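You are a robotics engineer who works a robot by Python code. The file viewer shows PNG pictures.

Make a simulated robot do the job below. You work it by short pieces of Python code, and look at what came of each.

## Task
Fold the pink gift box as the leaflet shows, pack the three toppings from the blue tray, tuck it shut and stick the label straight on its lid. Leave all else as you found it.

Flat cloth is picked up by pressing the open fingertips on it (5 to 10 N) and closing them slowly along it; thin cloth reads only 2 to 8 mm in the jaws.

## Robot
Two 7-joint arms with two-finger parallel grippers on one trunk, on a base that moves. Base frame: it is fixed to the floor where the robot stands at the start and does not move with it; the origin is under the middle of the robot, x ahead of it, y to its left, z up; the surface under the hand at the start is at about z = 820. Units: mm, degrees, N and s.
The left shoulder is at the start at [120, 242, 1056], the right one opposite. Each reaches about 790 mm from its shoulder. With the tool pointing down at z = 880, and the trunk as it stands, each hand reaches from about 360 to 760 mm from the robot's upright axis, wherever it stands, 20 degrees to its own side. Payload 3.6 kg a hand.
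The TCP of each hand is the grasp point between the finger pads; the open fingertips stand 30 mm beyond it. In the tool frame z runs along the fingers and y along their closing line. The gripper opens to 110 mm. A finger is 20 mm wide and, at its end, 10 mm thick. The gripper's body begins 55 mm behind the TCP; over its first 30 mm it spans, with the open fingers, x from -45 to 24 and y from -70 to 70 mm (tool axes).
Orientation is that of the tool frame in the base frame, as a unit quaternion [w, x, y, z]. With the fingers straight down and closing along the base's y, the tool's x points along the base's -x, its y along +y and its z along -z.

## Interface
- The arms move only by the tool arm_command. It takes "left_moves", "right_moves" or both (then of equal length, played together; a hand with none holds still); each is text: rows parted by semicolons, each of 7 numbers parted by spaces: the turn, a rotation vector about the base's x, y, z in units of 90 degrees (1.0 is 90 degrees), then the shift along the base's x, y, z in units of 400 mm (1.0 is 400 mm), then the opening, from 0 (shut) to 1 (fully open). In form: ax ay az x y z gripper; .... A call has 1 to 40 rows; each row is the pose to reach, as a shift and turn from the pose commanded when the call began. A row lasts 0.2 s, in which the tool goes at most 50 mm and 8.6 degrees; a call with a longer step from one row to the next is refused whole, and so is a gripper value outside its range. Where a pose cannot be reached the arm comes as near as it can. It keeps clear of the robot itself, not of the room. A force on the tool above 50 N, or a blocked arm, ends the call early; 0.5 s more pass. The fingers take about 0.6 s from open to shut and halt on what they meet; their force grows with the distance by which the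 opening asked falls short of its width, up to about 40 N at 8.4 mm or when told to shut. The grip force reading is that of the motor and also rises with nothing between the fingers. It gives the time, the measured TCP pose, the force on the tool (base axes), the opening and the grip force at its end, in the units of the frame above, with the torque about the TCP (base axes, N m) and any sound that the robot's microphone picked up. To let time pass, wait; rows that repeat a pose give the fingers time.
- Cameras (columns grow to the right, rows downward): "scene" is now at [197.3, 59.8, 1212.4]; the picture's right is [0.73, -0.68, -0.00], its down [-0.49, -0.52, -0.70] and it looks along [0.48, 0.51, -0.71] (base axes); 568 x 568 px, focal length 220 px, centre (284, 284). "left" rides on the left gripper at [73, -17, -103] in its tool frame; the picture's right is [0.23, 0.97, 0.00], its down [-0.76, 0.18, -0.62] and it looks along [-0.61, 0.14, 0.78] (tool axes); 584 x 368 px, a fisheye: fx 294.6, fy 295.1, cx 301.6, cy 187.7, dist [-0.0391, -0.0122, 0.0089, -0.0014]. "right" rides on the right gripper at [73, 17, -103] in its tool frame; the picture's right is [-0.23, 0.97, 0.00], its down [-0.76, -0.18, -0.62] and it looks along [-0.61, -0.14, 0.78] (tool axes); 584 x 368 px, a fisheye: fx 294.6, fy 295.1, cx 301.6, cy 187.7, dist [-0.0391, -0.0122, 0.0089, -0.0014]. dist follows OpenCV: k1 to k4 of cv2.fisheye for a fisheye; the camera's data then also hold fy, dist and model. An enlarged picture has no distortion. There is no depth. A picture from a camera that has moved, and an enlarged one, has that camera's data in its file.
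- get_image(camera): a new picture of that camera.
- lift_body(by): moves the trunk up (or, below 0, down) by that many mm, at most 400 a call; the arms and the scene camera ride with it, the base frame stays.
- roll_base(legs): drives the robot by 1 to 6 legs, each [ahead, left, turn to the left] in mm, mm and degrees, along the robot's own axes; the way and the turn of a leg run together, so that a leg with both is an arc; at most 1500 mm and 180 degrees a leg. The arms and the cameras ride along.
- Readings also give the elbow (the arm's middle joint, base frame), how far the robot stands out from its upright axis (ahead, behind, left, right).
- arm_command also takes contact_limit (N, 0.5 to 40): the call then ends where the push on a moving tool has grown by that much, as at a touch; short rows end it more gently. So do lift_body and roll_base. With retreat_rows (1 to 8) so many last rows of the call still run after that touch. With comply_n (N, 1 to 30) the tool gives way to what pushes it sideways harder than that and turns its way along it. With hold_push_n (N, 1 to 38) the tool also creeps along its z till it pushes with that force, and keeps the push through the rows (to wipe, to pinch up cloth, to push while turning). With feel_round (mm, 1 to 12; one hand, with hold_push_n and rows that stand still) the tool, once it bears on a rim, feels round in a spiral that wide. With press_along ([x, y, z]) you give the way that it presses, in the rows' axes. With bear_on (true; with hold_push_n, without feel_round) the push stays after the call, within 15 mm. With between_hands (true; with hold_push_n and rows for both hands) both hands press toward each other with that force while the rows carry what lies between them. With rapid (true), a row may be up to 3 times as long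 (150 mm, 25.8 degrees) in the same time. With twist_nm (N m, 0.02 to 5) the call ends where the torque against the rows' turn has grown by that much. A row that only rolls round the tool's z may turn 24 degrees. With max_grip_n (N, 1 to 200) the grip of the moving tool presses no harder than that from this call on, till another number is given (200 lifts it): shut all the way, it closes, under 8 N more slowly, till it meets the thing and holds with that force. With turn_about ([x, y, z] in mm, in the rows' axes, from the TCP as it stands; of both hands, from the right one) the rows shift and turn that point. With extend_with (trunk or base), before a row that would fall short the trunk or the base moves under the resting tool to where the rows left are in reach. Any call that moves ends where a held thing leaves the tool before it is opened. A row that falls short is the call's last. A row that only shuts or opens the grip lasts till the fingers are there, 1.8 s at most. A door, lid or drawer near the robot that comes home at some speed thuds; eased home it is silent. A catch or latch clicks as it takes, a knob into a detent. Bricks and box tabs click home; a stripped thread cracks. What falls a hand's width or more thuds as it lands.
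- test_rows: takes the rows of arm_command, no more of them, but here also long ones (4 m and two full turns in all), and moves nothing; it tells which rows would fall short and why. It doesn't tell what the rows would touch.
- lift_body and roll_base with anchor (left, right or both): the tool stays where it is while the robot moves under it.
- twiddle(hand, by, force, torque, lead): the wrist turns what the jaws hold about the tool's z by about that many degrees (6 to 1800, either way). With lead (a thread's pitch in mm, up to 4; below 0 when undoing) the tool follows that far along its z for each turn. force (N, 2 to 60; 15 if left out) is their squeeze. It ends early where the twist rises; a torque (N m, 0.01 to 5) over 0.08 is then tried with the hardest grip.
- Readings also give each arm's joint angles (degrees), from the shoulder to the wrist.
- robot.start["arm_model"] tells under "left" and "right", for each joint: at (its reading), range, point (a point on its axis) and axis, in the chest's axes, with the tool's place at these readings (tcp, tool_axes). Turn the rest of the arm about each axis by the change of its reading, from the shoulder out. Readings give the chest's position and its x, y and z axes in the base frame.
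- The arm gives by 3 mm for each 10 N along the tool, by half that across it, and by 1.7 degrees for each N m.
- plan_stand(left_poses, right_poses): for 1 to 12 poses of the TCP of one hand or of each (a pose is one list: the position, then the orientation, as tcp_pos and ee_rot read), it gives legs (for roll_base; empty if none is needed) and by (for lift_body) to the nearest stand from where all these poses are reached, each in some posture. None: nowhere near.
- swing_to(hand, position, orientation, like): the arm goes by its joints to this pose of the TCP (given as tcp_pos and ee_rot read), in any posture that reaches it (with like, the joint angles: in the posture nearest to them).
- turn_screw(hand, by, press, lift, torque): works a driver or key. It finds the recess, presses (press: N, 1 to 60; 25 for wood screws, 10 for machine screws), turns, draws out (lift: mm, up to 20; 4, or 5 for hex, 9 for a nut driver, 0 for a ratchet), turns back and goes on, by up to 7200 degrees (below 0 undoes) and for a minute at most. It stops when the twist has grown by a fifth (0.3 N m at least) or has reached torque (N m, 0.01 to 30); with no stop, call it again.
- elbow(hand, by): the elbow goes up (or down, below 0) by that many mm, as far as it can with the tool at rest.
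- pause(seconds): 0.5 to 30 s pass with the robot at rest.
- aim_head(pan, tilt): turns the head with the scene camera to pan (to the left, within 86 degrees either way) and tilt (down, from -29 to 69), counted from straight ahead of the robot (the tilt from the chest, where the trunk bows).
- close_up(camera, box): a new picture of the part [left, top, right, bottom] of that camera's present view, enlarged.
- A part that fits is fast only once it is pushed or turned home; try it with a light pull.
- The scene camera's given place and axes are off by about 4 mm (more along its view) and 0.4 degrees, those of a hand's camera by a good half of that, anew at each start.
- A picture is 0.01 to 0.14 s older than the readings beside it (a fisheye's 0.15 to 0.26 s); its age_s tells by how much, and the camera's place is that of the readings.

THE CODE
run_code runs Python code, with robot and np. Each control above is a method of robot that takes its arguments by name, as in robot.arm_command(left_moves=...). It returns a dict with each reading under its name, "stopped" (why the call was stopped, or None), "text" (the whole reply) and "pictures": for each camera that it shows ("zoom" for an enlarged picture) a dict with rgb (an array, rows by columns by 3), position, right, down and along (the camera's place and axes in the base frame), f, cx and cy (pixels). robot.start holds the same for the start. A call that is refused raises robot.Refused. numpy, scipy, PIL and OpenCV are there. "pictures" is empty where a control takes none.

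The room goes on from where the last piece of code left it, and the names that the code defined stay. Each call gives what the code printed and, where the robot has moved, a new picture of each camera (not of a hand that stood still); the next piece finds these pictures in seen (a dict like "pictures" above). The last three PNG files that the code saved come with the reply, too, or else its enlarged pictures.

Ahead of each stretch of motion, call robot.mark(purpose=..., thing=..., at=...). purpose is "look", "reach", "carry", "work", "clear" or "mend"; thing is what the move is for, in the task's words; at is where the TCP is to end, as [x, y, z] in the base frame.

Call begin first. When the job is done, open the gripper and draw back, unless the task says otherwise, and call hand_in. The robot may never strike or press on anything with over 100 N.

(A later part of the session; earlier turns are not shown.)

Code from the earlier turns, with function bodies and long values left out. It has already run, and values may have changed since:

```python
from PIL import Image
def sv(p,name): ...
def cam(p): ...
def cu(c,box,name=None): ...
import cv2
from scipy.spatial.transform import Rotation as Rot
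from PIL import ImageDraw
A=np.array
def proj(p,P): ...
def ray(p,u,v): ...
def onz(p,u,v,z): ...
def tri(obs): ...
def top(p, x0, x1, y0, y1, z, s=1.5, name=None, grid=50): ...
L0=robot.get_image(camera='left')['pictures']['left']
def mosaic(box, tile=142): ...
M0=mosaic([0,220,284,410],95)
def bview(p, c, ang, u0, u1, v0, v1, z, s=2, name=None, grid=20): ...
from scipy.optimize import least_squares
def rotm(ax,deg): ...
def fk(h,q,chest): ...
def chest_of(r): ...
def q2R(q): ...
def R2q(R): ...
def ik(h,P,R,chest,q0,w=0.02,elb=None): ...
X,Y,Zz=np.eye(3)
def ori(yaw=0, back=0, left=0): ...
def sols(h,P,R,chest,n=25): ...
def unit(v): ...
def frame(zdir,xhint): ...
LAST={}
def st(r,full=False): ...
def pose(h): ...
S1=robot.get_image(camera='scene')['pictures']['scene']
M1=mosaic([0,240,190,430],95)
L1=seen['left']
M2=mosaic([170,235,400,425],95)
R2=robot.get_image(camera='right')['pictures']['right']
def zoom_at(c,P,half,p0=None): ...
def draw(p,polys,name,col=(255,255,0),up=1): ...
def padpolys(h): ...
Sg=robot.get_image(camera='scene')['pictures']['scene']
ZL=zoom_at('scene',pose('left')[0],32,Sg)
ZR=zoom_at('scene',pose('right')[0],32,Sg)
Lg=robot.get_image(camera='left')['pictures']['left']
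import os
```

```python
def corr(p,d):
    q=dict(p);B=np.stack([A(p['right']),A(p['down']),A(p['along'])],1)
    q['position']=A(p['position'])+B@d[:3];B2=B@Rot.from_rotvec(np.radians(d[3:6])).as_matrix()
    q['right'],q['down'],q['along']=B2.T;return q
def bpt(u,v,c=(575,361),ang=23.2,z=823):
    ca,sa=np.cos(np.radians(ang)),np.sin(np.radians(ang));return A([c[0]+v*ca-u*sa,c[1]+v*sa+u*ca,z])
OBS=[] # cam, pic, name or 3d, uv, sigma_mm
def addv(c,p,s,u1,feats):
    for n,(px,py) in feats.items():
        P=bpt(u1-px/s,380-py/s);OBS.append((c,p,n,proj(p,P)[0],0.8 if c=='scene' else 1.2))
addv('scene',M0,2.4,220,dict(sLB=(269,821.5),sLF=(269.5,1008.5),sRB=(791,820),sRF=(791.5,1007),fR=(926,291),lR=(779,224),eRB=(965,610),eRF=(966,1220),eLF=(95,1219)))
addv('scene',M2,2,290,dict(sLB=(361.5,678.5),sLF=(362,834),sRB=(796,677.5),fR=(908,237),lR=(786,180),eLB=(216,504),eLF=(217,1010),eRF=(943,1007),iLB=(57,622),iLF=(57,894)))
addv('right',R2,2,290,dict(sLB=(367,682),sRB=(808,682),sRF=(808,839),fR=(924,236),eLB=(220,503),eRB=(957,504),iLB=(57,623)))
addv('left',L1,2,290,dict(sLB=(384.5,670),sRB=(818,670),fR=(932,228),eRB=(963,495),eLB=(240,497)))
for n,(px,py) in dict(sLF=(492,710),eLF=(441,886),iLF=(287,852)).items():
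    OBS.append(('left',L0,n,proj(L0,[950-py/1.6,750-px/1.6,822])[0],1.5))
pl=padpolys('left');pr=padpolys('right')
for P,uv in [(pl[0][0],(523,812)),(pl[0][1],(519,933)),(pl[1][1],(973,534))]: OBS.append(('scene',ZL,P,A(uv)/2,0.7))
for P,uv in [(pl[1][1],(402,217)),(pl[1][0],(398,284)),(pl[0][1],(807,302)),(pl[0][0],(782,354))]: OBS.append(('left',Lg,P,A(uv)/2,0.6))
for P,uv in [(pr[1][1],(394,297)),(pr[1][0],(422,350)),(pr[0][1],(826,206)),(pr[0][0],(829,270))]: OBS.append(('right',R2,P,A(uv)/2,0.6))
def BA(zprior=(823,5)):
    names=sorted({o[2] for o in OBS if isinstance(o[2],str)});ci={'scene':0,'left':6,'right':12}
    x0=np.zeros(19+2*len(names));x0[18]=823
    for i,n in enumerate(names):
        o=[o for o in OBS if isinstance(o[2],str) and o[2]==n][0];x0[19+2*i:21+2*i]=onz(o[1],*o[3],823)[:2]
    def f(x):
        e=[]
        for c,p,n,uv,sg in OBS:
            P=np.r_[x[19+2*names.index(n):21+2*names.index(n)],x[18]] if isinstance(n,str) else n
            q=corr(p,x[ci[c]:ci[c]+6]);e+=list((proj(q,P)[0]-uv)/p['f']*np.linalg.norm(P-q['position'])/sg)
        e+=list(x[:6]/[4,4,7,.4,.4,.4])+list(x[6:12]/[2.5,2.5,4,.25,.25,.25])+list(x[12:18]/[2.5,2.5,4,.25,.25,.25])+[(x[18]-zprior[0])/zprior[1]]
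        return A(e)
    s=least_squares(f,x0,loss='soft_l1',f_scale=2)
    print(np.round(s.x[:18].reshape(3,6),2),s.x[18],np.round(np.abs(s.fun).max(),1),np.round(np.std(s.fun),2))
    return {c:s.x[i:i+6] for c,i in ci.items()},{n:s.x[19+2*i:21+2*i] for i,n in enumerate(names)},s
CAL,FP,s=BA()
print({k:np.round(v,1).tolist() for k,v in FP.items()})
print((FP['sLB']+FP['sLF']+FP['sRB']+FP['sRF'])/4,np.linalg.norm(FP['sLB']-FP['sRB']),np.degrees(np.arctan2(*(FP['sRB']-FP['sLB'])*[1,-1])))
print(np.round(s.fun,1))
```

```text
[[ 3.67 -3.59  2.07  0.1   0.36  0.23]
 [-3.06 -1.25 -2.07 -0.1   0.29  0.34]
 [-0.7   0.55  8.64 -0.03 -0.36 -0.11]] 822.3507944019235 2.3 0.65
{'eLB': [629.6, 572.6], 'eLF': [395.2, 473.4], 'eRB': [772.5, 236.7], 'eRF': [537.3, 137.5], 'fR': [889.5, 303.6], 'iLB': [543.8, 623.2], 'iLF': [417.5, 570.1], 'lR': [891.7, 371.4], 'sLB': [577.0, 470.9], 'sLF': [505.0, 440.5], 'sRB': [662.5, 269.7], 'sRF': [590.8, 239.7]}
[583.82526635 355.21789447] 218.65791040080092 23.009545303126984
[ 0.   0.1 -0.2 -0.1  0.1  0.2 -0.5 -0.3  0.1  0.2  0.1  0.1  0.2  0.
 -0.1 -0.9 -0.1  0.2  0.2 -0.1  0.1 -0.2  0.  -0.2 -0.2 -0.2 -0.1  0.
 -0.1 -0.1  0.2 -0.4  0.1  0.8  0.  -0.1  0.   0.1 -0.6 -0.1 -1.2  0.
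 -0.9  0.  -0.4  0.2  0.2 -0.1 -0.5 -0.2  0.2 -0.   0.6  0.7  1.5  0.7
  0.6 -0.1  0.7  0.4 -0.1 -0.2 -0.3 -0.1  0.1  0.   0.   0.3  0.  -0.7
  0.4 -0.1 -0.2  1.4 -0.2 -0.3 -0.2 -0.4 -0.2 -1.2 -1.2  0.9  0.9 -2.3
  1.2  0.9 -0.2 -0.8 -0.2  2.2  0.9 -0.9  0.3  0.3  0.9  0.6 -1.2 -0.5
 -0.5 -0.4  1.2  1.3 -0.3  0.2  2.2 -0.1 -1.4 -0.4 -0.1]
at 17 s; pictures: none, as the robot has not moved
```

```python
def C(p,c='scene'): return corr(p,CAL[c])
def get(c='scene'): return C(robot.get_image(camera=c)['pictures'][c],c)
def zm(c,box): return C(cu(c,box),c)
top(C(M2),340,960,380,680,819.5,1.7,'a.png',grid=20)
CMD={h:list(pose(h))+[LAST[h+'_opening']] for h in('left','right')}
def interp(P0,R0,g0,wps,mm=40,deg=7.5):
    out=[]
    for w in wps:
        P,R,g=A(w[0],float),w[1],w[2]
        if R is None:R=R0
        if g is None:g=g0
        rv=Rot.from_matrix(R@R0.T).as_rotvec()
        n=max(1,int(np.ceil(np.linalg.norm(P-P0)/mm-1e-6)),int(np.ceil(np.degrees(np.linalg.norm(rv))/deg-1e-6)),w[3] if len(w)>3 else 1)
        for i in range(1,n+1):
            s=i/n;out.append((P0+(P-P0)*s,Rot.from_rotvec(rv*s).as_matrix()@R0,g0+(g-g0)*s))
        P0,R0,g0=P,R,g
    return out
def rows(h,seq,base=None):
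    P0,R0=base or pose(h)
    return '; '.join(' '.join('%.5f'%x for x in list(np.degrees(Rot.from_matrix(R@R0.T).as_rotvec())/90)+list((P-P0)/400)+[float(np.clip(g/110,0,1))]) for P,R,g in seq)
def mkseq(left,right,mm,deg):
    S={}
    for h,w in(('left',left),('right',right)):
        if w is not None:S[h]=interp(*pose(h),CMD[h][2],w,mm,deg)
    n=max(len(s) for s in S.values())
    for h in S:S[h]+= [S[h][-1]]*(n-len(S[h]))
    return S
def test(left=None,right=None,mm=40,deg=7.5):
    S=mkseq(left,right,mm,deg);t=robot.test_rows(**{h+'_moves':rows(h,S[h]) for h in S})['text'];print(len(list(S.values())[0]),'rows:',t);return t
def go(left=None,right=None,mm=40,deg=7.5,**kw):
    S=mkseq(left,right,mm,deg)
    r=robot.arm_command(**{h+'_moves':rows(h,S[h]) for h in S},**kw)
    for h in S:CMD[h]=list(S[h][-1])
    LAST.update({k:v for k,v in r.items() if k not in('pictures','text')})
    skip=['trunk travel','stands out','chest','head pan','left_elbow','right_elbow','robot x','left_ee','right_ee','left_ft','right_ft']+[h+k for h in('left','right') if h not in S for k in('_joint','_opening','_gripper')]
    print(' | '.join(l for l in r['text'].split('\n') if not any(l.startswith(k) for k in skip)))
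    for h in S:
        P,R=pose(h);print('   ',h,'off',np.round(P-S[h][-1][0],1),round(np.degrees(np.linalg.norm(Rot.from_matrix(R@S[h][-1][1].T).as_rotvec())),1))
    return r
def tcp_for(pt,R,off): return A(pt,float)-R@A(off,float)
def mk(purpose,thing,at): robot.mark(purpose=purpose,thing=thing,at=[float(round(x)) for x in at])
```

```text
at 17 s; pictures: a.png
```

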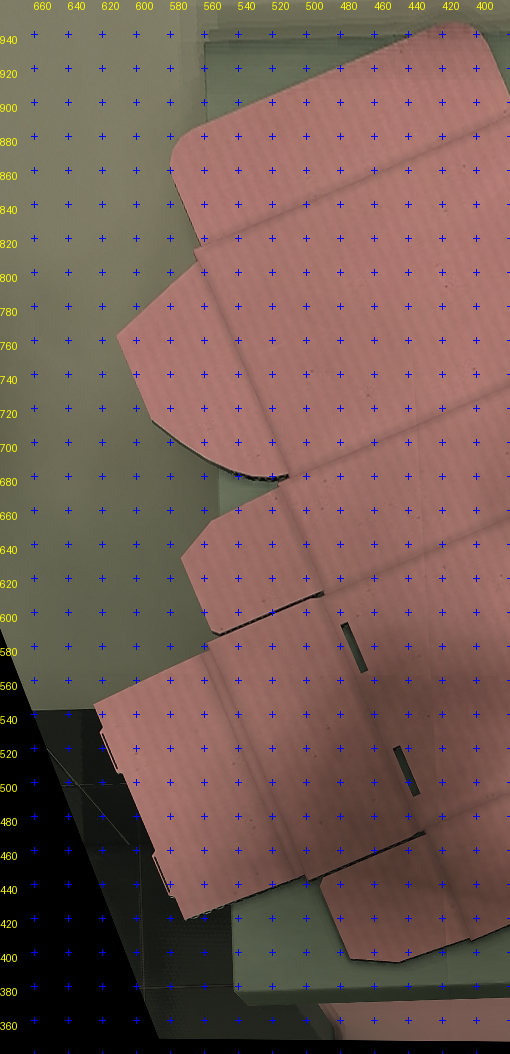

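```python
from matplotlib.path import Path as MPath
```

```text
Traceback (most recent call last):
  File "code21", line 1, in <module>
    from matplotlib.path import Path as MPath
ModuleNotFoundError: No module named 'matplotlib'
at 17 s; pictures: none, as the robot has not moved
```

```python
def Tm(R=np.eye(3),t=(0,0,0)):
    T=np.eye(4);T[:3,:3]=R;T[:3,3]=t;return T
def hinge(p,ax,deg):
    R=rotm(ax,deg);p=A(p,float);return Tm(R,p-R@p)
def ap(T,P): P=np.asarray(P,float);return P@T[:3,:3].T+T[:3,3]
HZ=-1.4
PAN={} # name:(parent,hinge point,axis,polygon[v,u])
PAN['base']=(None,None,None,[(-74,-115.5),(74,-115.5),(74,115.5),(-74,115.5)])
PAN['F']=('base',(-74,0,HZ),(0,1,0),[(-74,-112.7),(-74,112.7),(-144.4,112.7),(-144.4,11),(-134,0),(-144.4,-11),(-144.4,-112.7)])
PAN['B']=('base',(74,0,HZ),(0,-1,0),[(74,-112.7),(74,112.7),(144.4,112.7),(144.4,-112.7)])
PAN['lid']=('B',(144.4,0,HZ),(0,-1,0),[(144.4,-104.6),(144.4,104.6),(289.4,104.6),(289.4,-104.6)])
PAN['tuck']=('lid',(289.4,0,HZ),(0,-1,0),[(289.4,-100),(289.4,100),(335,100),(349,94),(354.8,80),(354.8,-80),(349,-94),(335,-100)])
for n,s_ in(('L',1),('R',-1)):
    PAN['eF'+n]=('F',(0,s_*112.7,HZ),(s_,0,0),[(-77,s_*112.7),(-77,s_*182),(-127.5,s_*182),(-140,s_*157),(-143,s_*112.7)])
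    PAN['eB'+n]=('B',(0,s_*112.7,HZ),(s_,0,0),[(77,s_*112.7),(77,s_*182),(127.5,s_*182),(140,s_*157),(143,s_*112.7)])
    PAN['f'+n]=('lid',(0,s_*104.6,HZ),(s_,0,0),[(147,s_*104.6),(152,s_*120),(166,s_*138),(186,s_*154),(208,s_*166),(261,s_*166),(283,s_*104.6)])
    PAN['S'+n]=('base',(0,s_*115.5,HZ),(s_,0,0),[(-75.5,s_*115.5),(75.5,s_*115.5),(75.5,s_*187),(-75.5,s_*187)])
    PAN['T'+n]=('S'+n,(0,s_*187,HZ),(s_,0,0),[(-71.5,s_*187),(71.5,s_*187),(71.5,s_*193.5),(-71.5,s_*193.5)])
    PAN['I'+n]=('T'+n,(0,s_*193.5,HZ),(s_,0,0),[(-71.5,s_*193.5),(71.5,s_*193.5),(69,s_*262.5),(-69,s_*262.5)])
def samp(poly,d=6):
    Q=A(poly,np.float32);out=[]
    for a,b in zip(Q,np.roll(Q,-1,0)):
        n=max(1,int(np.linalg.norm(b-a)/3));out+=[a+(b-a)*i/n for i in range(n)]
    for x in np.arange(Q[:,0].min(),Q[:,0].max(),d):
        for y in np.arange(Q[:,1].min(),Q[:,1].max(),d):
            if cv2.pointPolygonTest(Q,(float(x),float(y)),False)>0:out.append((x,y))
    out=A(out,float);return np.c_[out,np.full(len(out),HZ)]
SMP={n:samp(p[3]) for n,p in PAN.items()}
BOX=dict(x=583.8,y=355.2,z=822.4,a=23.0)
def TB(b=None):
    b=b or BOX;return Tm(rotm(Zz,b['a'])@rotm(X,b.get('rx',0))@rotm(Y,b.get('ry',0)),(b['x'],b['y'],b['z']))
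def PT(b=None):
    b=b or BOX;T={'base':TB(b)}
    for n,(par,p,ax,_) in PAN.items():
        if par:T[n]=T[par]@hinge(p,ax,b.get(n,0))
    return T
def polys(b=None,z=0):
    T=PT(b);return [ap(T[n],[(v,u,z) for v,u in PAN[n][3]]) for n in PAN]
def W(v,u,h,b=None): return ap(TB(b),[v,u,h])
def WR(R,b=None): return rotm(Zz,(b or BOX)['a'])@R
def sdbox(Q,lo,hi):
    lo=A(lo,float);hi=A(hi,float);d=np.abs(Q-(lo+hi)/2)-(hi-lo)/2
    return np.linalg.norm(np.maximum(d,0),axis=1)+np.minimum(d.max(1),0)
def handsd(h,P,R,g,pts):
    Q=(pts-P)@R;o=g/2;cy=-17 if h=='left' else 17
    out={}
    out['f+']=np.minimum(sdbox(Q,(-10,o,0),(10,o+10,30)),sdbox(Q,(-11,o,-55),(11,o+15,3)))
    out['f-']=np.minimum(sdbox(Q,(-10,-o-10,0),(10,-o,30)),sdbox(Q,(-11,-o-15,-55),(11,-o,3)))
    out['body']=np.minimum(sdbox(Q,(-24,-62,-105),(24,62,-55)),sdbox(Q,(-45,-25,-115),(0,25,-60)))
    rr=np.hypot(Q[:,0],Q[:,1])-42;zz=np.abs(Q[:,2]+165)-60
    out['wrist']=np.hypot(np.maximum(rr,0),np.maximum(zz,0))+np.minimum(np.maximum(rr,zz),0)
    out['cam']=np.linalg.norm(Q-A([80,cy*1.1,-113]),axis=1)-24
    return out
def clear(h,P,R,g,b=None,thr=12,parts=None):
    T=PT(b);res={}
    for n in PAN:
        for k,d in handsd(h,P,R,g,ap(T[n],SMP[n])).items():
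            m=d.min()-1.4
            if m<thr and (parts is None or k in parts):res[k+':'+n]=round(float(m),1)
    return res
TAB=A([(x,y,819.5) for x in np.arange(380,940,5.) for y in np.r_[np.arange(-100,500,20.),np.arange(500,543+(x-380)*.031,3.)]]+[(378+(543-y)*.031,y,z) for y in np.arange(0,543,4.) for z in(819.5,807,795)]+[(x,543+(x-380)*.031,z) for x in np.arange(380,940,4.) for z in(819.5,807,795)])
def tclear(h,P,R,g): return {k:round(float(d.min()),1) for k,d in handsd(h,P,R,g,TAB).items() if d.min()<20}
Mg=C(M2);draw(Mg,polys(),'a.png')
b1=dict(BOX,x=512,y=400)
chs=chest_of(LAST)
def lidpose(al,b,v=232,u=97,yaw=12,pitch=12,roll=0,dn=11):
    # fingertip centre at (v,u), dn under the lid; d in box frame
    T=PT(dict(b,B=al))['lid'];tip=ap(T,[v,u,-dn])
    d=A([np.sin(np.radians(yaw))*np.cos(np.radians(pitch)),-np.cos(np.radians(yaw))*np.cos(np.radians(pitch)),-np.sin(np.radians(pitch))])
    R=WR(frame(d,[-np.cos(np.radians(roll)),0,np.sin(np.radians(roll))]),b)
    return tip-30*R[:,2],R
for roll in(0,30,60,90):
  for yaw in (5,15,25):
    P,R=lidpose(0,b1,roll=roll,yaw=yaw,dn=35)
    q,e=ik('left',P,R,chs,LAST['left_joint angles']);print(roll,yaw,np.round(q),round(e),clear('left',P,R,0,b1),tclear('left',P,R,0))
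```

```text
0 5 [ 56.  30. -41.  47. 150. -66.   9.] 0 {'f-:fL': 2.1, 'body:fL': 7.3} {}
0 15 [ 48.  34. -38.  63. 140. -46.   9.] 0 {'cam:eBL': 2.8, 'f-:fL': 1.6, 'body:fL': 5.3} {'f-': 19.7}
0 25 [ 42.  36. -37.  74. 127. -27.  12.] 0 {'cam:eBL': -16.7, 'f-:fL': 0.6, 'body:fL': 5.5, 'cam:SL': 0.1, 'cam:TL': 3.9, 'cam:IL': 4.6} {'f-': 18.3}
30 5 [ 58.  32. -46.  47. 155. -64.  37.] 0 {'f+:fL': 11.7, 'f-:fL': -1.4, 'body:fL': 7.3} {}
30 15 [ 50.  36. -45.  63. 147. -43.  36.] 0 {'f+:fL': 11.4, 'f-:fL': -1.7, 'body:fL': 5.3} {}
30 25 [ 45.  38. -44.  74. 136. -24.  39.] 0 {'f+:fL': 11.5, 'f-:fL': -1.5, 'body:fL': 5.5} {}
60 5 [ 59.  33. -51.  47. 160. -63.  65.] 0 {'f+:fL': 7.5, 'f-:fL': 0.1, 'body:fL': 7.4} {}
60 15 [ 53.  38. -52.  63. 155. -41.  62.] 0 {'f+:fL': 6.8, 'f-:fL': 0.0, 'body:fL': 5.3} {'f+': 19.2}
60 25 [ 49.  41. -51.  74. 148. -21.  62.] 0 {'body:eBL': 10.2, 'f+:fL': 6.9, 'f-:fL': -0.6, 'body:fL': 5.5} {'f+': 17.4}
90 5 [ 60.  33. -53.  47. 162. -62.  95.] 0 {'f+:fL': 5.8, 'f-:fL': 6.1, 'body:fL': 7.3} {}
90 15 [ 56.  40. -57.  63. 162. -39.  89.] 0 {'body:eBL': 9.9, 'f+:fL': 5.3, 'f-:fL': 5.7, 'body:fL': 5.3} {'f+': 20.0}
90 25 [ 52.  43. -58.  74. 161. -19.  82.] 0 {'body:eBL': -5.4, 'f+:fL': 5.5, 'f-:fL': 5.4, 'body:fL': 5.5} {'f+': 18.9}
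at 17 s; pictures: a.png
```

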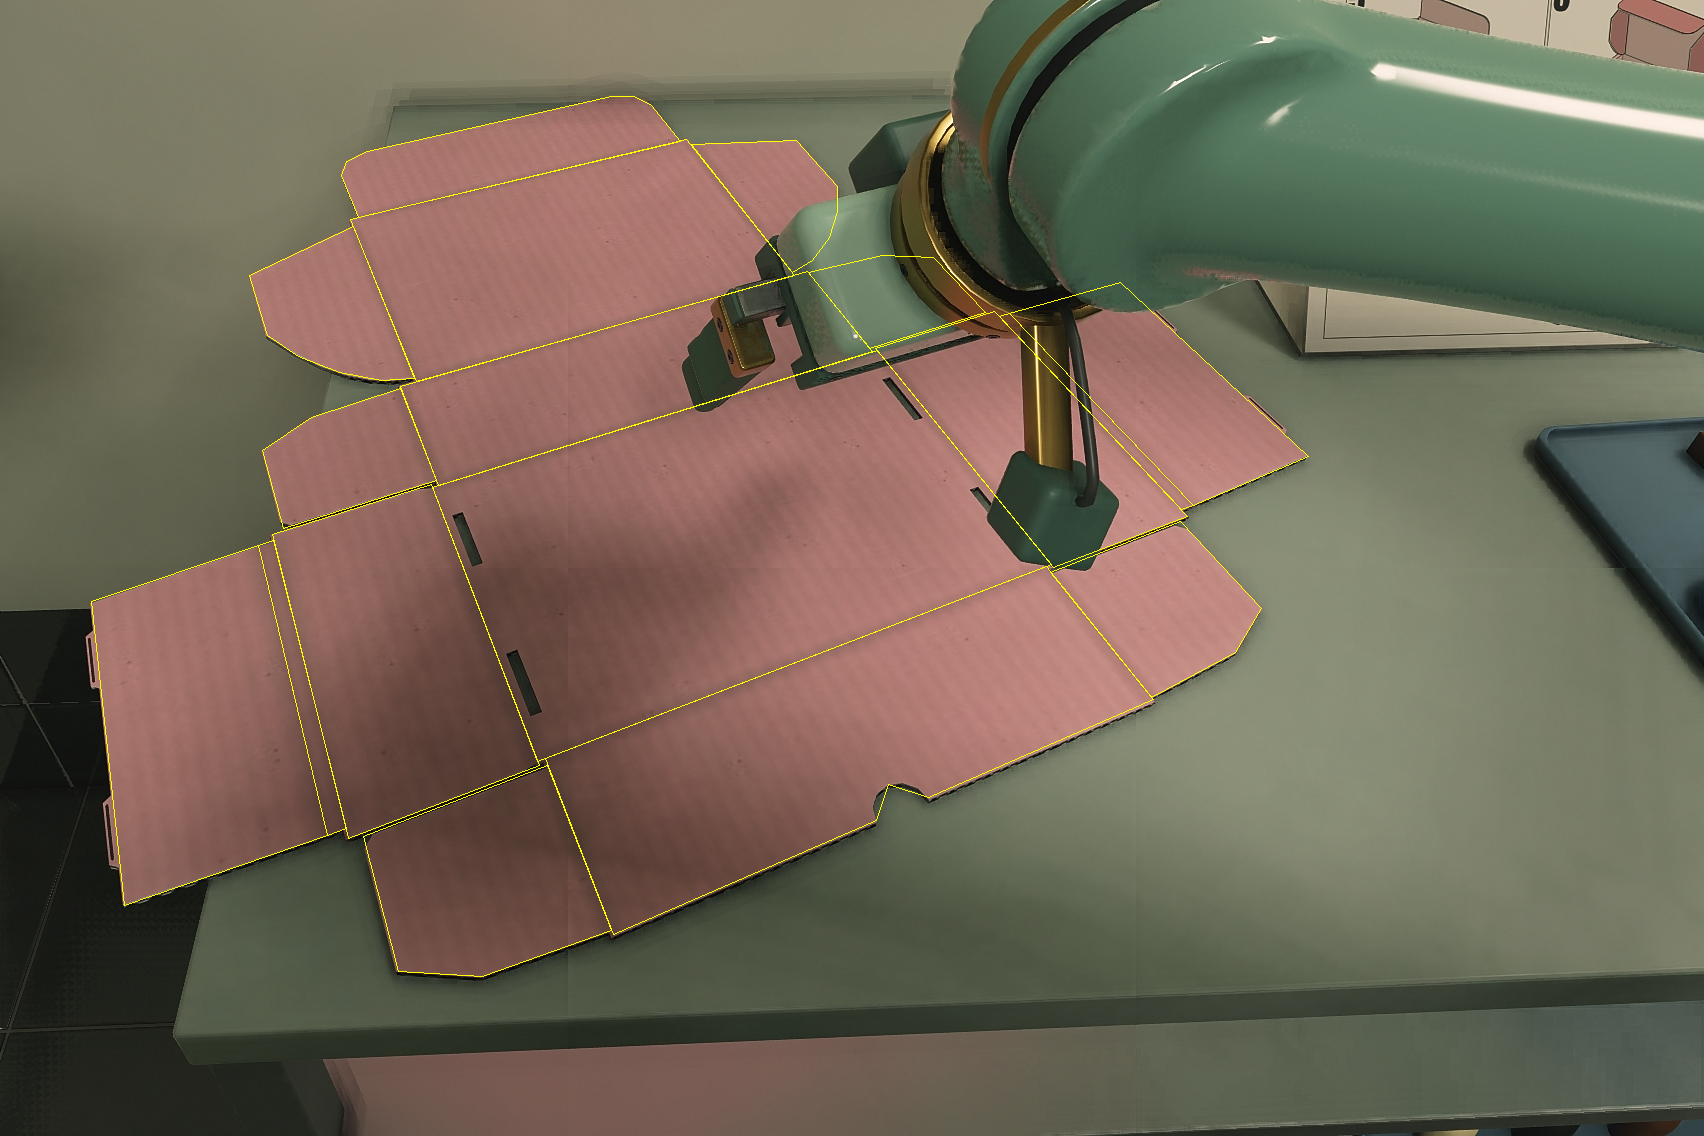

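```python
RH=WR(ori(0,38,0))
Pc=tcp_for(W(0,-45,0),RH,(10,0,30))
print(Pc)
b1=dict(BOX,x=515,y=400)
Pe=Pc+A([b1['x']-BOX['x'],b1['y']-BOX['y'],0])
test(right=[(Pc+[0,0,8],RH,90),(Pc,RH,90),(Pe,RH,90)])
mk('reach','pink gift box',Pc)
r=go(right=[(Pc+[0,0,25],RH,90),(Pc+[0,0,7],RH,90)])
r=go(right=[(Pc+[0,0,-6],RH,90,3)],contact_limit=4)
```

```text
[591.63499673 309.63954181 852.19693736]
7 rows: every row is in reach
time_s: 18.2 | left_tcp_pos: [601.7, 713.2, 960.3] | left_force: [0.0, 0.6, 0.0] | right_tcp_pos: [592.6, 310.2, 858.4] | right_force: [0.5, -0.7, 0.0] | right_opening: 89.9 | right_gripper_force: 0.1 | right_joint angles: [85.8, 32.4, -86.3, 104.3, 65.4, -76.0, 77.3] | right joints allow a turn about the tool's z of: [140.0, -280.0]
    right off [ 1.   0.6 -0.8] 0.3
time_s: 19.5 | left_tcp_pos: [601.5, 713.1, 960.3] | left_force: [-0.7, -0.7, -0.3] | right_tcp_pos: [593.6, 308.0, 852.6] | right_force: [-1.1, 0.6, -0.5] | right_opening: 89.9 | right_gripper_force: 0.1 | right_joint angles: [85.1, 32.4, -86.3, 104.0, 64.5, -75.4, 77.0] | right joints allow a turn about the tool's z of: [140.0, -290.0] | stopped in row 3 (right hand): the force on the tool changed by as much as was asked; the commanded pose now lies on the row's line, as far along as the tool got
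    right off [ 2.  -1.6  6.4] 0.1
at 19 s; pictures: scene, right
```

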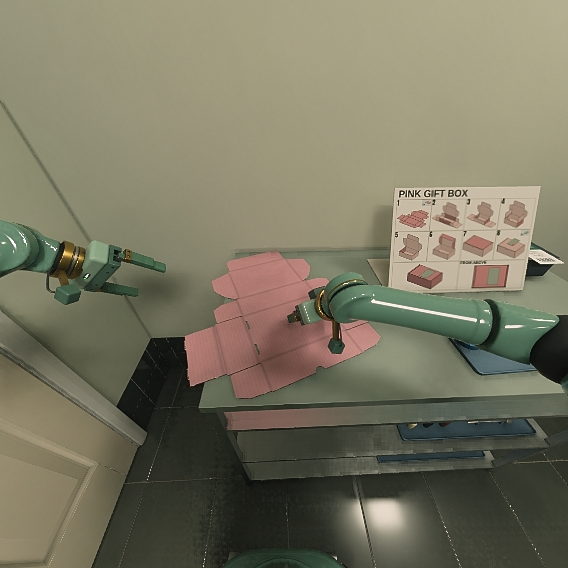

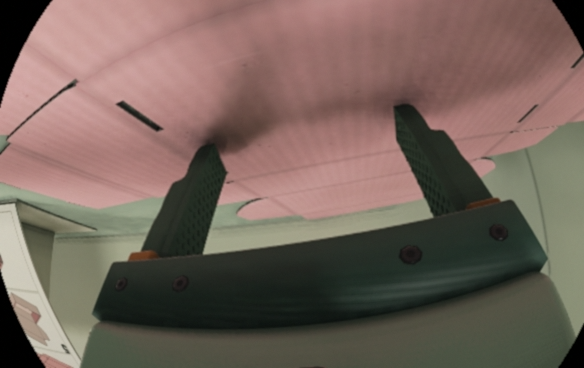

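```python
P0,R0=pose('right');Pe=P0+A([-69,45,0])
mk('work','pink gift box',Pe)
r=go(right=[(P0,R0,90,2),(Pe,R0,90,8)],hold_push_n=7,press_along=[0,0,-1],bear_on=True)
```

```text
time_s: 21.9 | left_tcp_pos: [601.3, 713.1, 960.4] | left_force: [-0.1, 0.4, 0.7] | right_tcp_pos: [525.2, 353.1, 853.4] | right_force: [1.5, -1.7, 7.4] | right_still pressing with: 7 | right_opening: 89.8 | right_gripper_force: 0.1 | right_joint angles: [82.5, 28.0, -87.8, 115.4, 61.2, -89.0, 94.6] | right joints allow a turn about the tool's z of: [130.0, -310.0]
    right off [0.6 0.1 0.8] 1.0
at 22 s; pictures: scene, right
```

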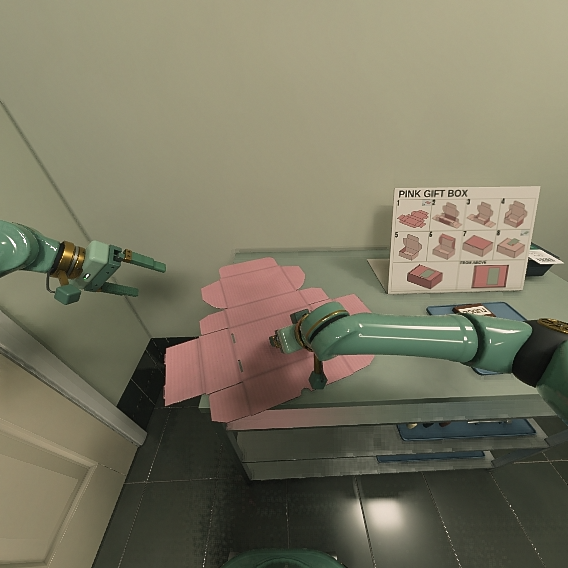

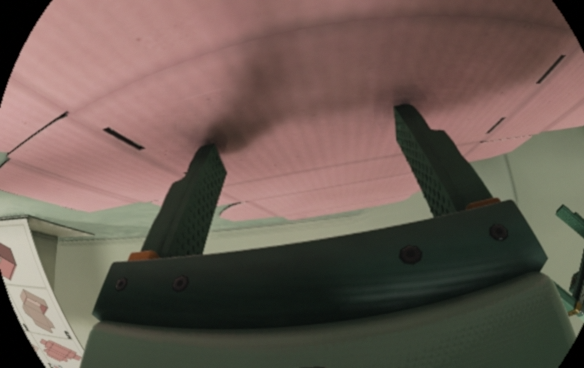

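```python
def look(name='a.png',box=(150,235,400,440),tile=125,b=None,over=True):
    global MV
    MV=C(mosaic(list(box),tile))
    if over:draw(MV,polys(b),name)
    else:sv(MV,name)
    return MV
def fit(obs,keys,b=None,pri=None):
    b=dict(b or BOX);x0=A([b.get(k,0.) for k in keys],float)
    def f(x):
        bb=dict(b,**dict(zip(keys,x)));T=PT(bb);e=[]
        for p,n,vu,uv in obs:
            P=ap(T[n],list(vu)+[0]*(3-len(vu)));e+=list((proj(p,P)[0]-A(uv))/p['f']*np.linalg.norm(P-p['position']))
        return np.r_[e,(x-x0)*(0.01 if pri is None else A(pri))]
    s=least_squares(f,x0);print({k:round(float(v),1) for k,v in zip(keys,s.x)},'res',np.round(s.fun[:-len(keys)],1))
    return dict(b,**{k:float(v) for k,v in zip(keys,s.x)})
look(over=False);
```

```text
at 22 s; pictures: a.png
```

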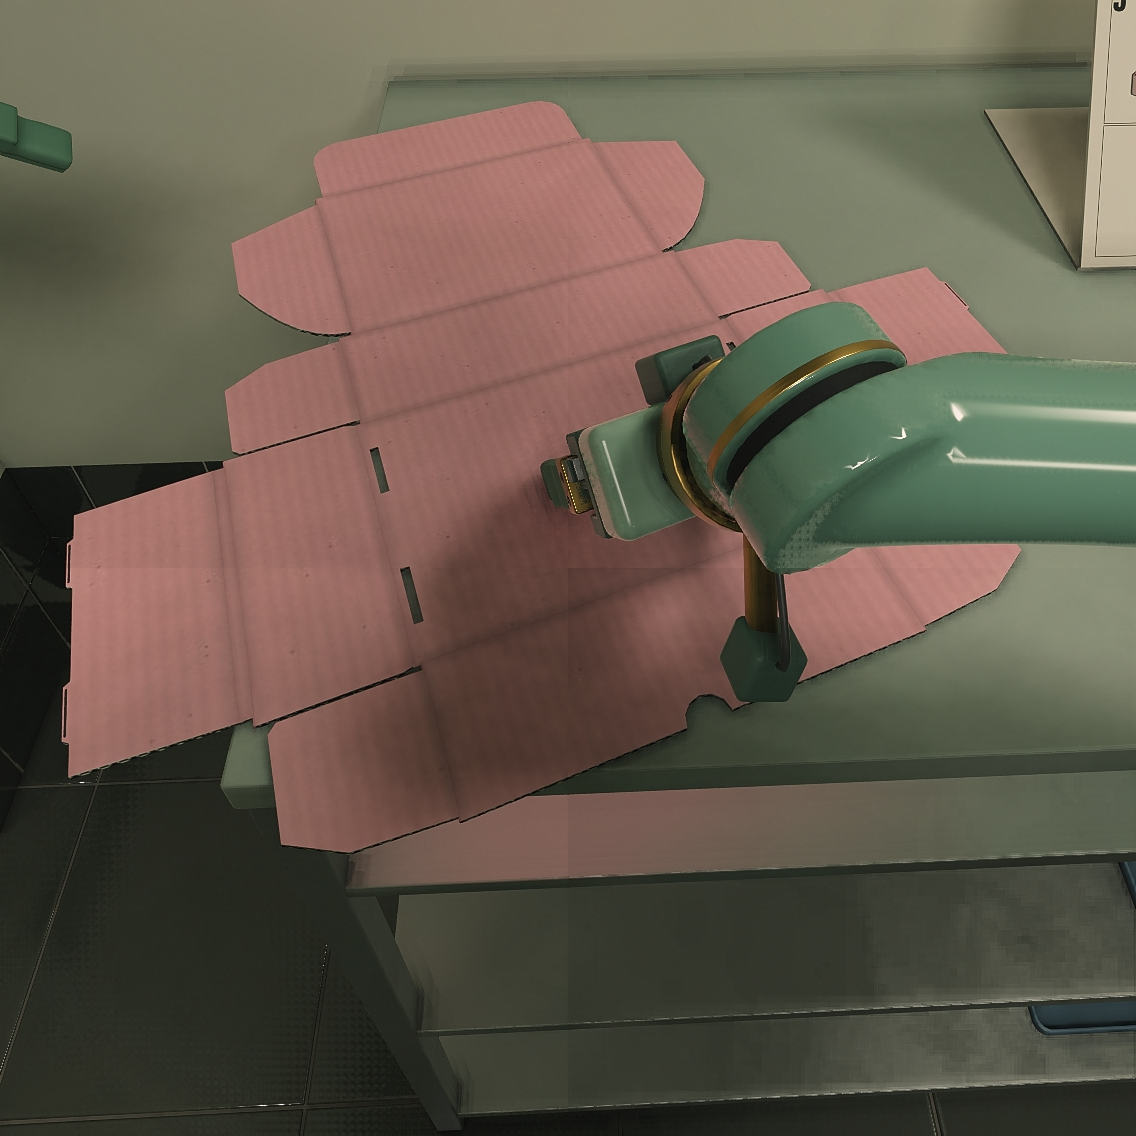

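```python
BOX=fit([(MV,'base',(39.3,109.3),(379,470)),(MV,'base',(-39.3,109.3),(412,595)),(MV,'fR',(261,-166),(676,141)),(MV,'fL',(261,166),(233,243)),(MV,'eBR',(127.5,-182),(778,242)),(MV,'eFL',(-127.5,182),(281,843)),(MV,'F',(-144.4,-112.7),(926,629))],['x','y','a'])
P,R=pose('right');print(ap(np.linalg.inv(TB()),P+R@A([10,0,30])))
def lidpose(al,v=232,u=98,yaw=8,pitch=5,dn=21,b=None):
    b=b or BOX
    T=PT(dict(b,B=al))['lid'];tip=ap(T,[v,u,-dn])
    d=A([np.sin(np.radians(yaw))*np.cos(np.radians(pitch)),-np.cos(np.radians(yaw))*np.cos(np.radians(pitch)),-np.sin(np.radians(pitch))])
    R=WR(frame(d,[-1,0,0]),b)
    return tip-30*R[:,2],R
chs=chest_of(LAST);q=LAST['left_joint angles']
for al,yaw,u,dn in[(0,8,195,36),(0,8,104,36),(10,8,102,26),(20,8,98,26),(45,5,98,26),(70,2,98,24),(90,0,98,20),(120,-3,98,20)]:
    P,R=lidpose(al,yaw=yaw,u=u,dn=dn);q,e=ik('left',P,R,chs,q)
    bb=dict(BOX,B=al)
    print(al,np.round(P),np.round(q),round(e),np.round(fk('left',q,chs)[2][3]),clear('left',P,R,0,bb),tclear('left',P,R,0),clear('right',*pose('right'),90,bb,parts=['body','wrist','cam'],thr=30))
```

```text
{'x': 537.9, 'y': 385.5, 'a': 20.7} res [ 0.4 -0.6 -0.1 -0.4  0.2  0.5  0.1 -0.  -0.5  0.   0.4  0.6 -0.5  0.2]
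[-12.34864215 -25.38243244   1.35963908]
0 [672. 676. 789.] [ 66.  24. -31.  12. 161. -95.   3.] 2 [349. 739. 949.] {} {} {}
0 [704. 591. 789.] [ 68.  16. -35.  11. 159. -83.  -2.] 3 [366. 693. 951.] {} {'f+': 11.2, 'f-': 6.3} {}
10 [706. 590. 827.] [ 63.  23. -37.  33. 155. -73.   6.] 0 [342. 731. 934.] {'f-:lid': 11.2, 'f-:fL': -0.4} {'f+': 5.8, 'f-': 7.1} {}
20 [705. 585. 855.] [ 61.  27. -39.  45. 153. -67.  11.] 0 [331. 751. 933.] {'f-:lid': 9.4, 'f+:fL': 10.4, 'f-:fL': -3.0, 'body:fL': 10.9} {} {}
45 [680. 576. 918.] [ 61.  36. -42.  64. 150. -60.  22.] 0 [313. 792. 945.] {'f-:lid': 8.1, 'f+:fL': 6.9, 'f-:fL': -2.2} {} {}
70 [631. 557. 964.] [ 59.  45. -44.  84. 147. -51.  30.] 0 [287. 831. 958.] {'f+:lid': 11.4, 'f-:lid': 7.9, 'f+:fL': 6.6, 'f-:fL': 1.7} {} {}
90 [579. 538. 982.] [ 56.  51. -45.  99. 144. -43.  33.] 0 [262. 856. 966.] {'f+:lid': 7.2, 'f-:lid': 7.2, 'f+:fL': 6.2, 'f-:fL': 6.2} {} {}
120 [505. 510. 970.] [ 48.  57. -45. 115. 140. -34.  32.] 0 [227. 877. 966.] {'f+:lid': 3.6, 'f-:lid': 9.0, 'f+:fL': 2.9, 'f-:fL': 9.1} {} {}
at 22 s; pictures: none, as the robot has not moved
```

```python
def lidpose(al,v=228,u=98,yaw=8,pitch=5,dn=21,roll=0,b=None):
    b=b or BOX
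    T=PT(dict(b,B=al))['lid'];tip=ap(T,[v,u,-dn])
    d=A([np.sin(np.radians(yaw))*np.cos(np.radians(pitch)),-np.cos(np.radians(yaw))*np.cos(np.radians(pitch)),-np.sin(np.radians(pitch))])
    R=WR(frame(d,[-np.cos(np.radians(roll)),0,np.sin(np.radians(roll))]),b)
    return tip-30*R[:,2],R
q=LAST['left_joint angles'];path=[]
for al,v,yaw,pitch,roll,u,dn in[(0,205,20,12,20,195,20),(0,205,20,12,20,185,42),(0,228,20,12,20,112,45),(8,228,18,10,20,111,32),(18,228,15,8,15,104,27),(30,228,12,6,10,99,26),(45,228,8,5,5,98,26),(60,228,4,5,0,98,24),(75,228,1,5,0,98,22),(90,228,0,5,0,98,20),(105,228,-2,5,0,98,20),(115,228,-3,5,0,98,20)]:
    P,R=lidpose(al,v=v,yaw=yaw,pitch=pitch,roll=roll,u=u,dn=dn);q,e=ik('left',P,R,chs,q);path.append((P,R,0))
    bb=dict(BOX,B=al)
    print(al,np.round(P),np.round(q),round(e),np.round(fk('left',q,chs)[2][3]),clear('left',P,R,0,bb),tclear('left',P,R,0),clear('right',*pose('right'),90,bb,parts=['body','wrist','cam'],thr=30))
test(left=path)
for P,R,g in interp(*pose('left'),110,path[:3]): print(np.round(P),clear('left',P,R,g,thr=20))
```

```text
0 [642. 663. 809.] [ 44.  45. -39.  71. 149. -44.  27.] 0 [241. 834. 917.] {} {} {}
0 [645. 653. 787.] [ 43.  41. -38.  67. 149. -45.  24.] 0 [247. 819. 906.] {} {} {}
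0 [693. 593. 784.] [ 52.  31. -43.  55. 145. -43.  23.] 0 [295. 767. 904.] {'f-:fL': 11.9} {'f+': 18.5, 'f-': 12.6} {}
8 [696. 594. 817.] [ 54.  33. -43.  58. 146. -45.  27.] 0 [299. 777. 915.] {'f+:fL': 11.5, 'f-:fL': -1.7} {'f+': 10.9, 'f-': 11.6} {}
18 [698. 588. 848.] [ 56.  33. -42.  59. 147. -49.  26.] 0 [305. 779. 923.] {'f-:lid': 9.6, 'f+:fL': 4.4, 'f-:fL': -5.8} {'f+': 17.7} {}
30 [692. 581. 880.] [ 57.  34. -42.  63. 147. -51.  25.] 0 [306. 785. 930.] {'f-:lid': 7.5, 'f+:fL': 2.6, 'f-:fL': -6.4, 'body:fL': 11.1} {} {}
45 [676. 574. 915.] [ 58.  37. -42.  69. 147. -53.  26.] 0 [302. 800. 939.] {'f-:lid': 7.7, 'f+:fL': 3.7, 'f-:fL': -4.4, 'body:fL': 11.9} {} {}
60 [650. 565. 946.] [ 58.  41. -42.  78. 146. -53.  27.] 0 [294. 817. 948.] {'f+:lid': 11.8, 'f-:lid': 6.7, 'f+:fL': 4.7, 'f-:fL': -2.1} {} {}
75 [617. 552. 967.] [ 57.  46. -42.  88. 146. -51.  31.] 0 [280. 835. 955.] {'f+:lid': 9.3, 'f-:lid': 6.7, 'f+:fL': 5.9, 'f-:fL': 2.0} {} {}
90 [579. 538. 978.] [ 55.  50. -43.  99. 143. -44.  34.] 0 [261. 853. 960.] {'f+:lid': 7.2, 'f-:lid': 7.2, 'f+:fL': 6.2, 'f-:fL': 6.2} {} {}
105 [542. 524. 977.] [ 51.  54. -43. 107. 142. -40.  34.] 0 [244. 865. 962.] {'f+:lid': 5.1, 'f-:lid': 7.9, 'f+:fL': 4.4, 'f-:fL': 7.9} {} {}
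115 [518. 515. 971.] [ 48.  55. -43. 112. 140. -37.  33.] 0 [232. 871. 961.] {'f+:lid': 4.0, 'f-:lid': 8.4, 'f+:fL': 3.7, 'f-:fL': 8.7} {} {}
23 rows: every row is in reach
[606. 707. 941.] {}
[611. 700. 922.] {}
[616. 694. 903.] {}
[621. 688. 885.] {}
[627. 682. 866.] {}
[632. 675. 847.] {}
[637. 669. 828.] {}
[642. 663. 809.] {}
[645. 653. 787.] {'cam:IL': 18.4}
[669. 623. 785.] {'f-:fL': 18.3, 'cam:IL': 19.5}
[693. 593. 784.] {'cam:eBL': 13.9, 'f-:fL': 11.9, 'body:fL': 18.2}
at 22 s; pictures: scene
```

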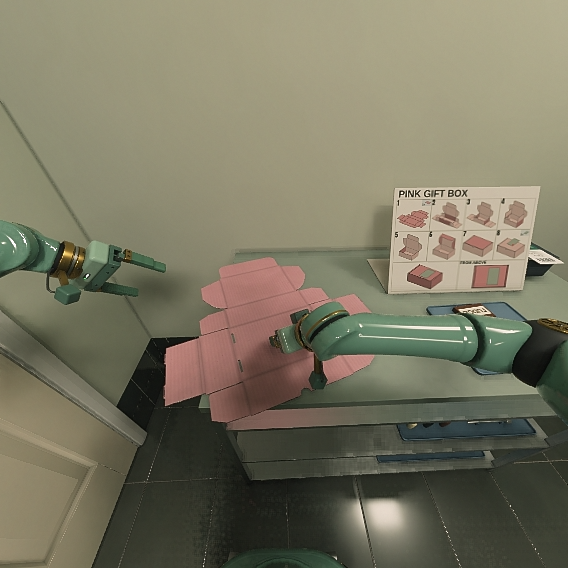

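```python
P0,R0=pose('right');mk('work','pink gift box',P0)
r=go(right=[(P0,R0,90,4)],hold_push_n=15,press_along=[0,0,-1],bear_on=True)
mk('reach','pink gift box back wall',path[2][0])
r=go(left=path[:3])
mk('work','pink gift box back wall',path[6][0])
r=go(left=path[3:7],mm=20)
look(b=dict(BOX,B=45));
```

```text
time_s: 22.9 | left_tcp_pos: [602.2, 713.2, 961.0] | left_force: [-0.1, 0.1, 0.7] | left_mean force: [0.11, -0.13, 0.37] | right_tcp_pos: [525.0, 353.1, 853.1] | right_force: [2.9, -1.2, 16.0] | right_mean force: [2.57, -1.13, 12.81] | right_still pressing with: 15 | right_opening: 89.8 | right_gripper_force: 0.0 | right_joint angles: [82.2, 28.1, -87.8, 115.5, 60.4, -88.8, 94.6] | right joints allow a turn about the tool's z of: [130.0, -310.0]
    right off [-0.2  0.  -0.3] 0.3
time_s: 26.2 | left_tcp_pos: [691.9, 591.2, 783.7] | left_force: [-0.7, -0.4, 0.7] | left_opening: 0.3 | left_gripper_force: 31.3 | left_joint angles: [50.2, 28.7, -36.8, 55.9, 137.9, -44.9, 27.3] | right_tcp_pos: [524.9, 353.1, 853.1] | right_force: [2.9, -0.5, 13.1] | right_still pressing with: 15 | left joints allow a turn about the tool's z of: [210.0, -160.0]
    left off [-0.6 -1.9  0.1] 0.3
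time_s: 28.2 | left_tcp_pos: [676.7, 576.3, 913.9] | left_force: [1.0, -0.1, -1.3] | left_opening: 0.3 | left_gripper_force: 31.3 | left_joint angles: [55.7, 34.5, -35.0, 68.5, 141.8, -56.5, 29.4] | right_tcp_pos: [524.9, 353.1, 853.1] | right_force: [2.4, -1.3, 16.4] | right_still pressing with: 15 | left joints allow a turn about the tool's z of: [220.0, -150.0]
    left off [ 0.4  2.1 -1.2] 0.2
at 28 s; pictures: scene, left, a.png
```

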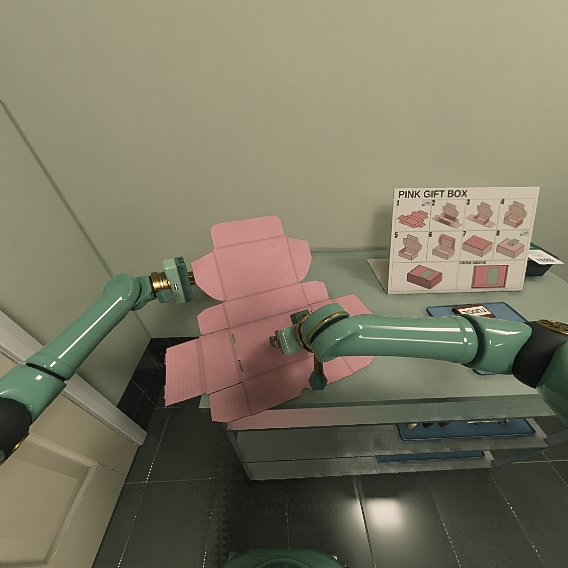

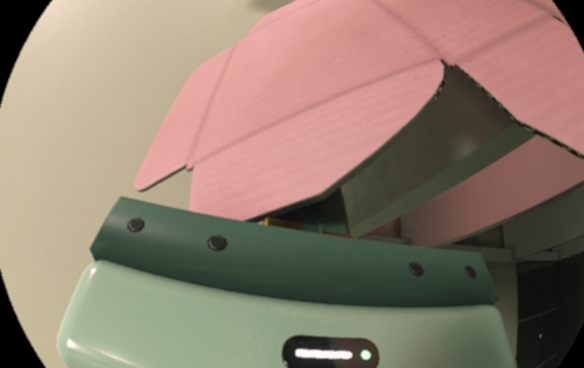

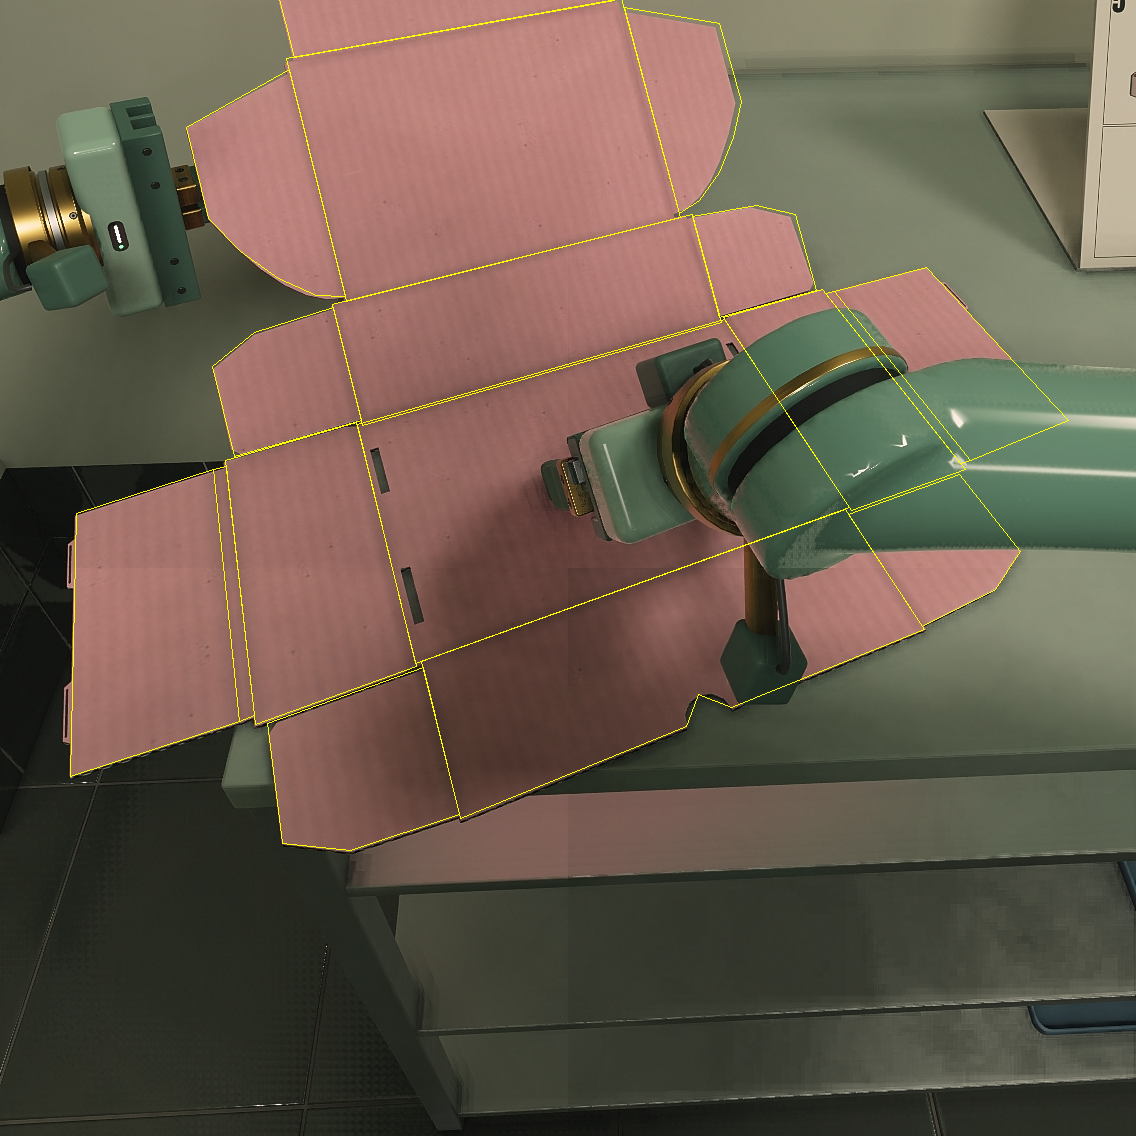

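```python
mk('work','pink gift box back wall',path[-1][0])
r=go(left=path[7:],mm=22)
look(box=(150,170,400,420),b=dict(BOX,B=115));
```

```text
time_s: 30.6 | left_tcp_pos: [517.8, 516.5, 972.0] | left_force: [-0.1, 1.5, 0.0] | left_opening: 0.3 | left_gripper_force: 30.7 | left_joint angles: [43.9, 52.3, -36.5, 112.1, 134.6, -41.5, 39.7] | right_tcp_pos: [523.1, 352.7, 851.7] | right_force: [0.6, -1.7, 16.9] | right_still pressing with: 15 | left joints allow a turn about the tool's z of: [250.0, -160.0]
    left off [-0.5  1.7  1. ] 0.2
at 31 s; pictures: scene, left, a.png
```

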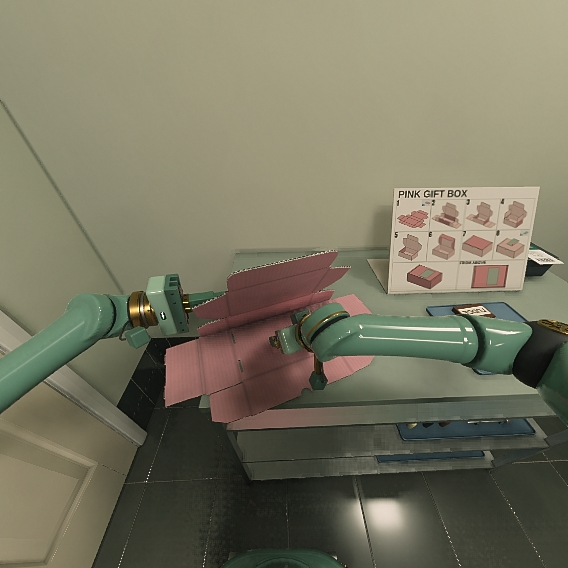

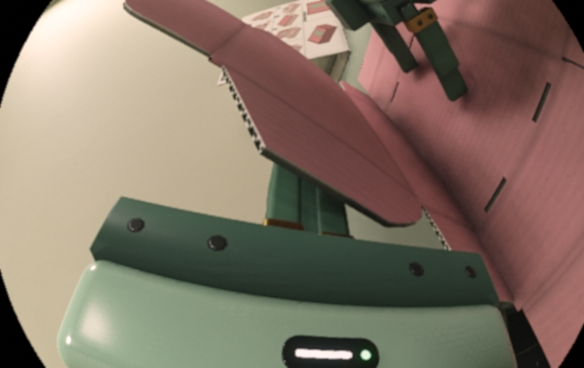

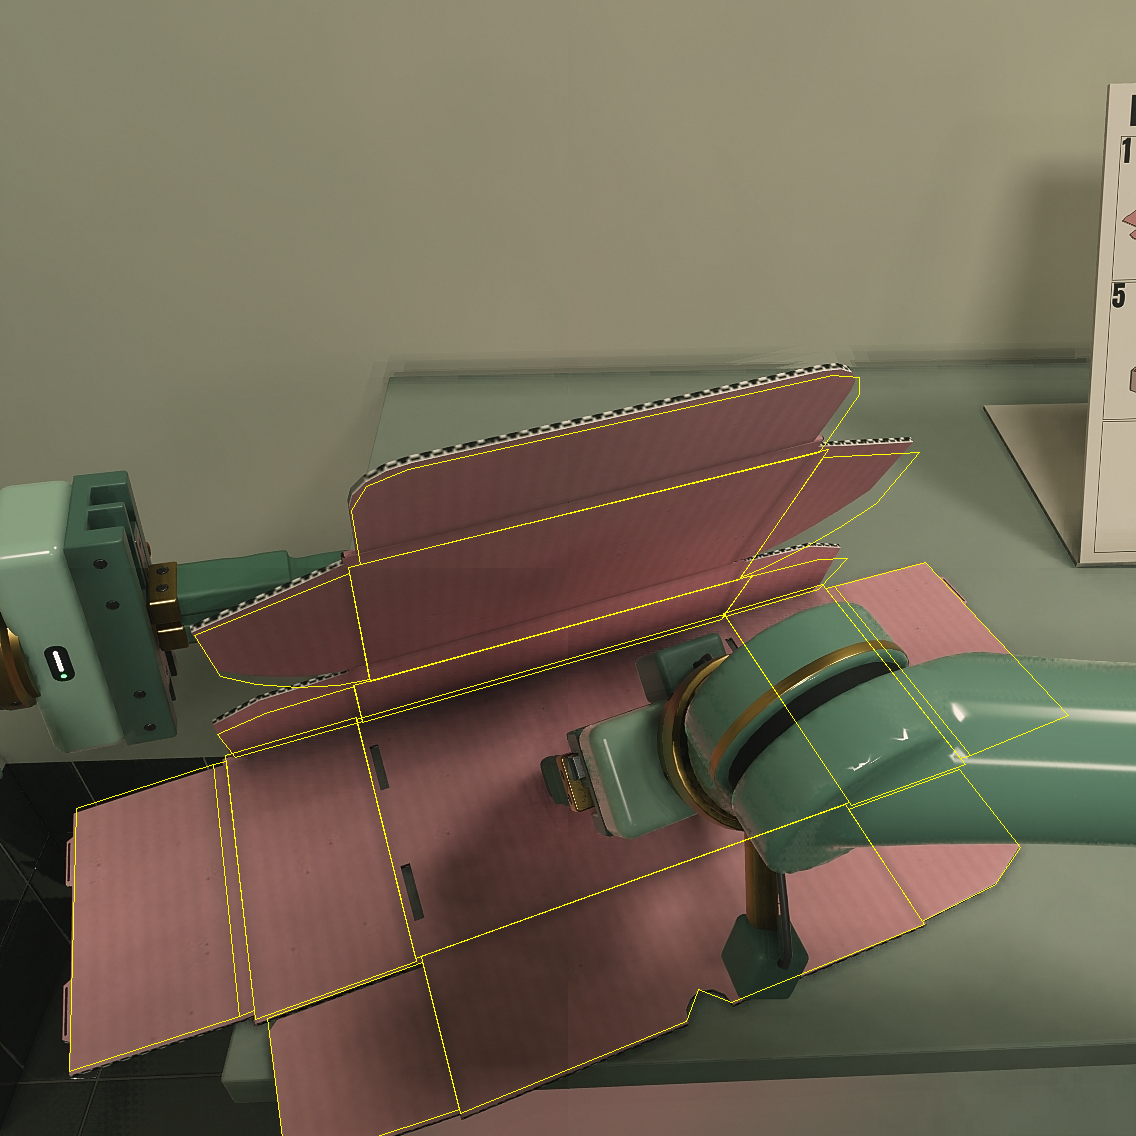

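```python
bk=[(*lidpose(a,yaw=0,dn=20),0) for a in(100,82)]
mk('clear','pink gift box back wall',bk[-1][0])
r=go(left=bk,mm=22)
look(box=(150,170,400,420),b=dict(BOX,B=90));
```

```text
time_s: 31.9 | left_tcp_pos: [599.8, 543.0, 971.6] | left_force: [0.7, -0.1, 0.2] | left_opening: 0.3 | left_gripper_force: 30.6 | left_joint angles: [52.6, 44.1, -35.9, 92.0, 140.2, -53.3, 37.2] | right_tcp_pos: [523.2, 352.8, 851.7] | right_force: [1.4, -1.5, 13.4] | right_still pressing with: 15 | left joints allow a turn about the tool's z of: [240.0, -150.0]
    left off [ 0.5 -2.4 -1.9] 0.5
at 32 s; pictures: scene, left, a.png
```

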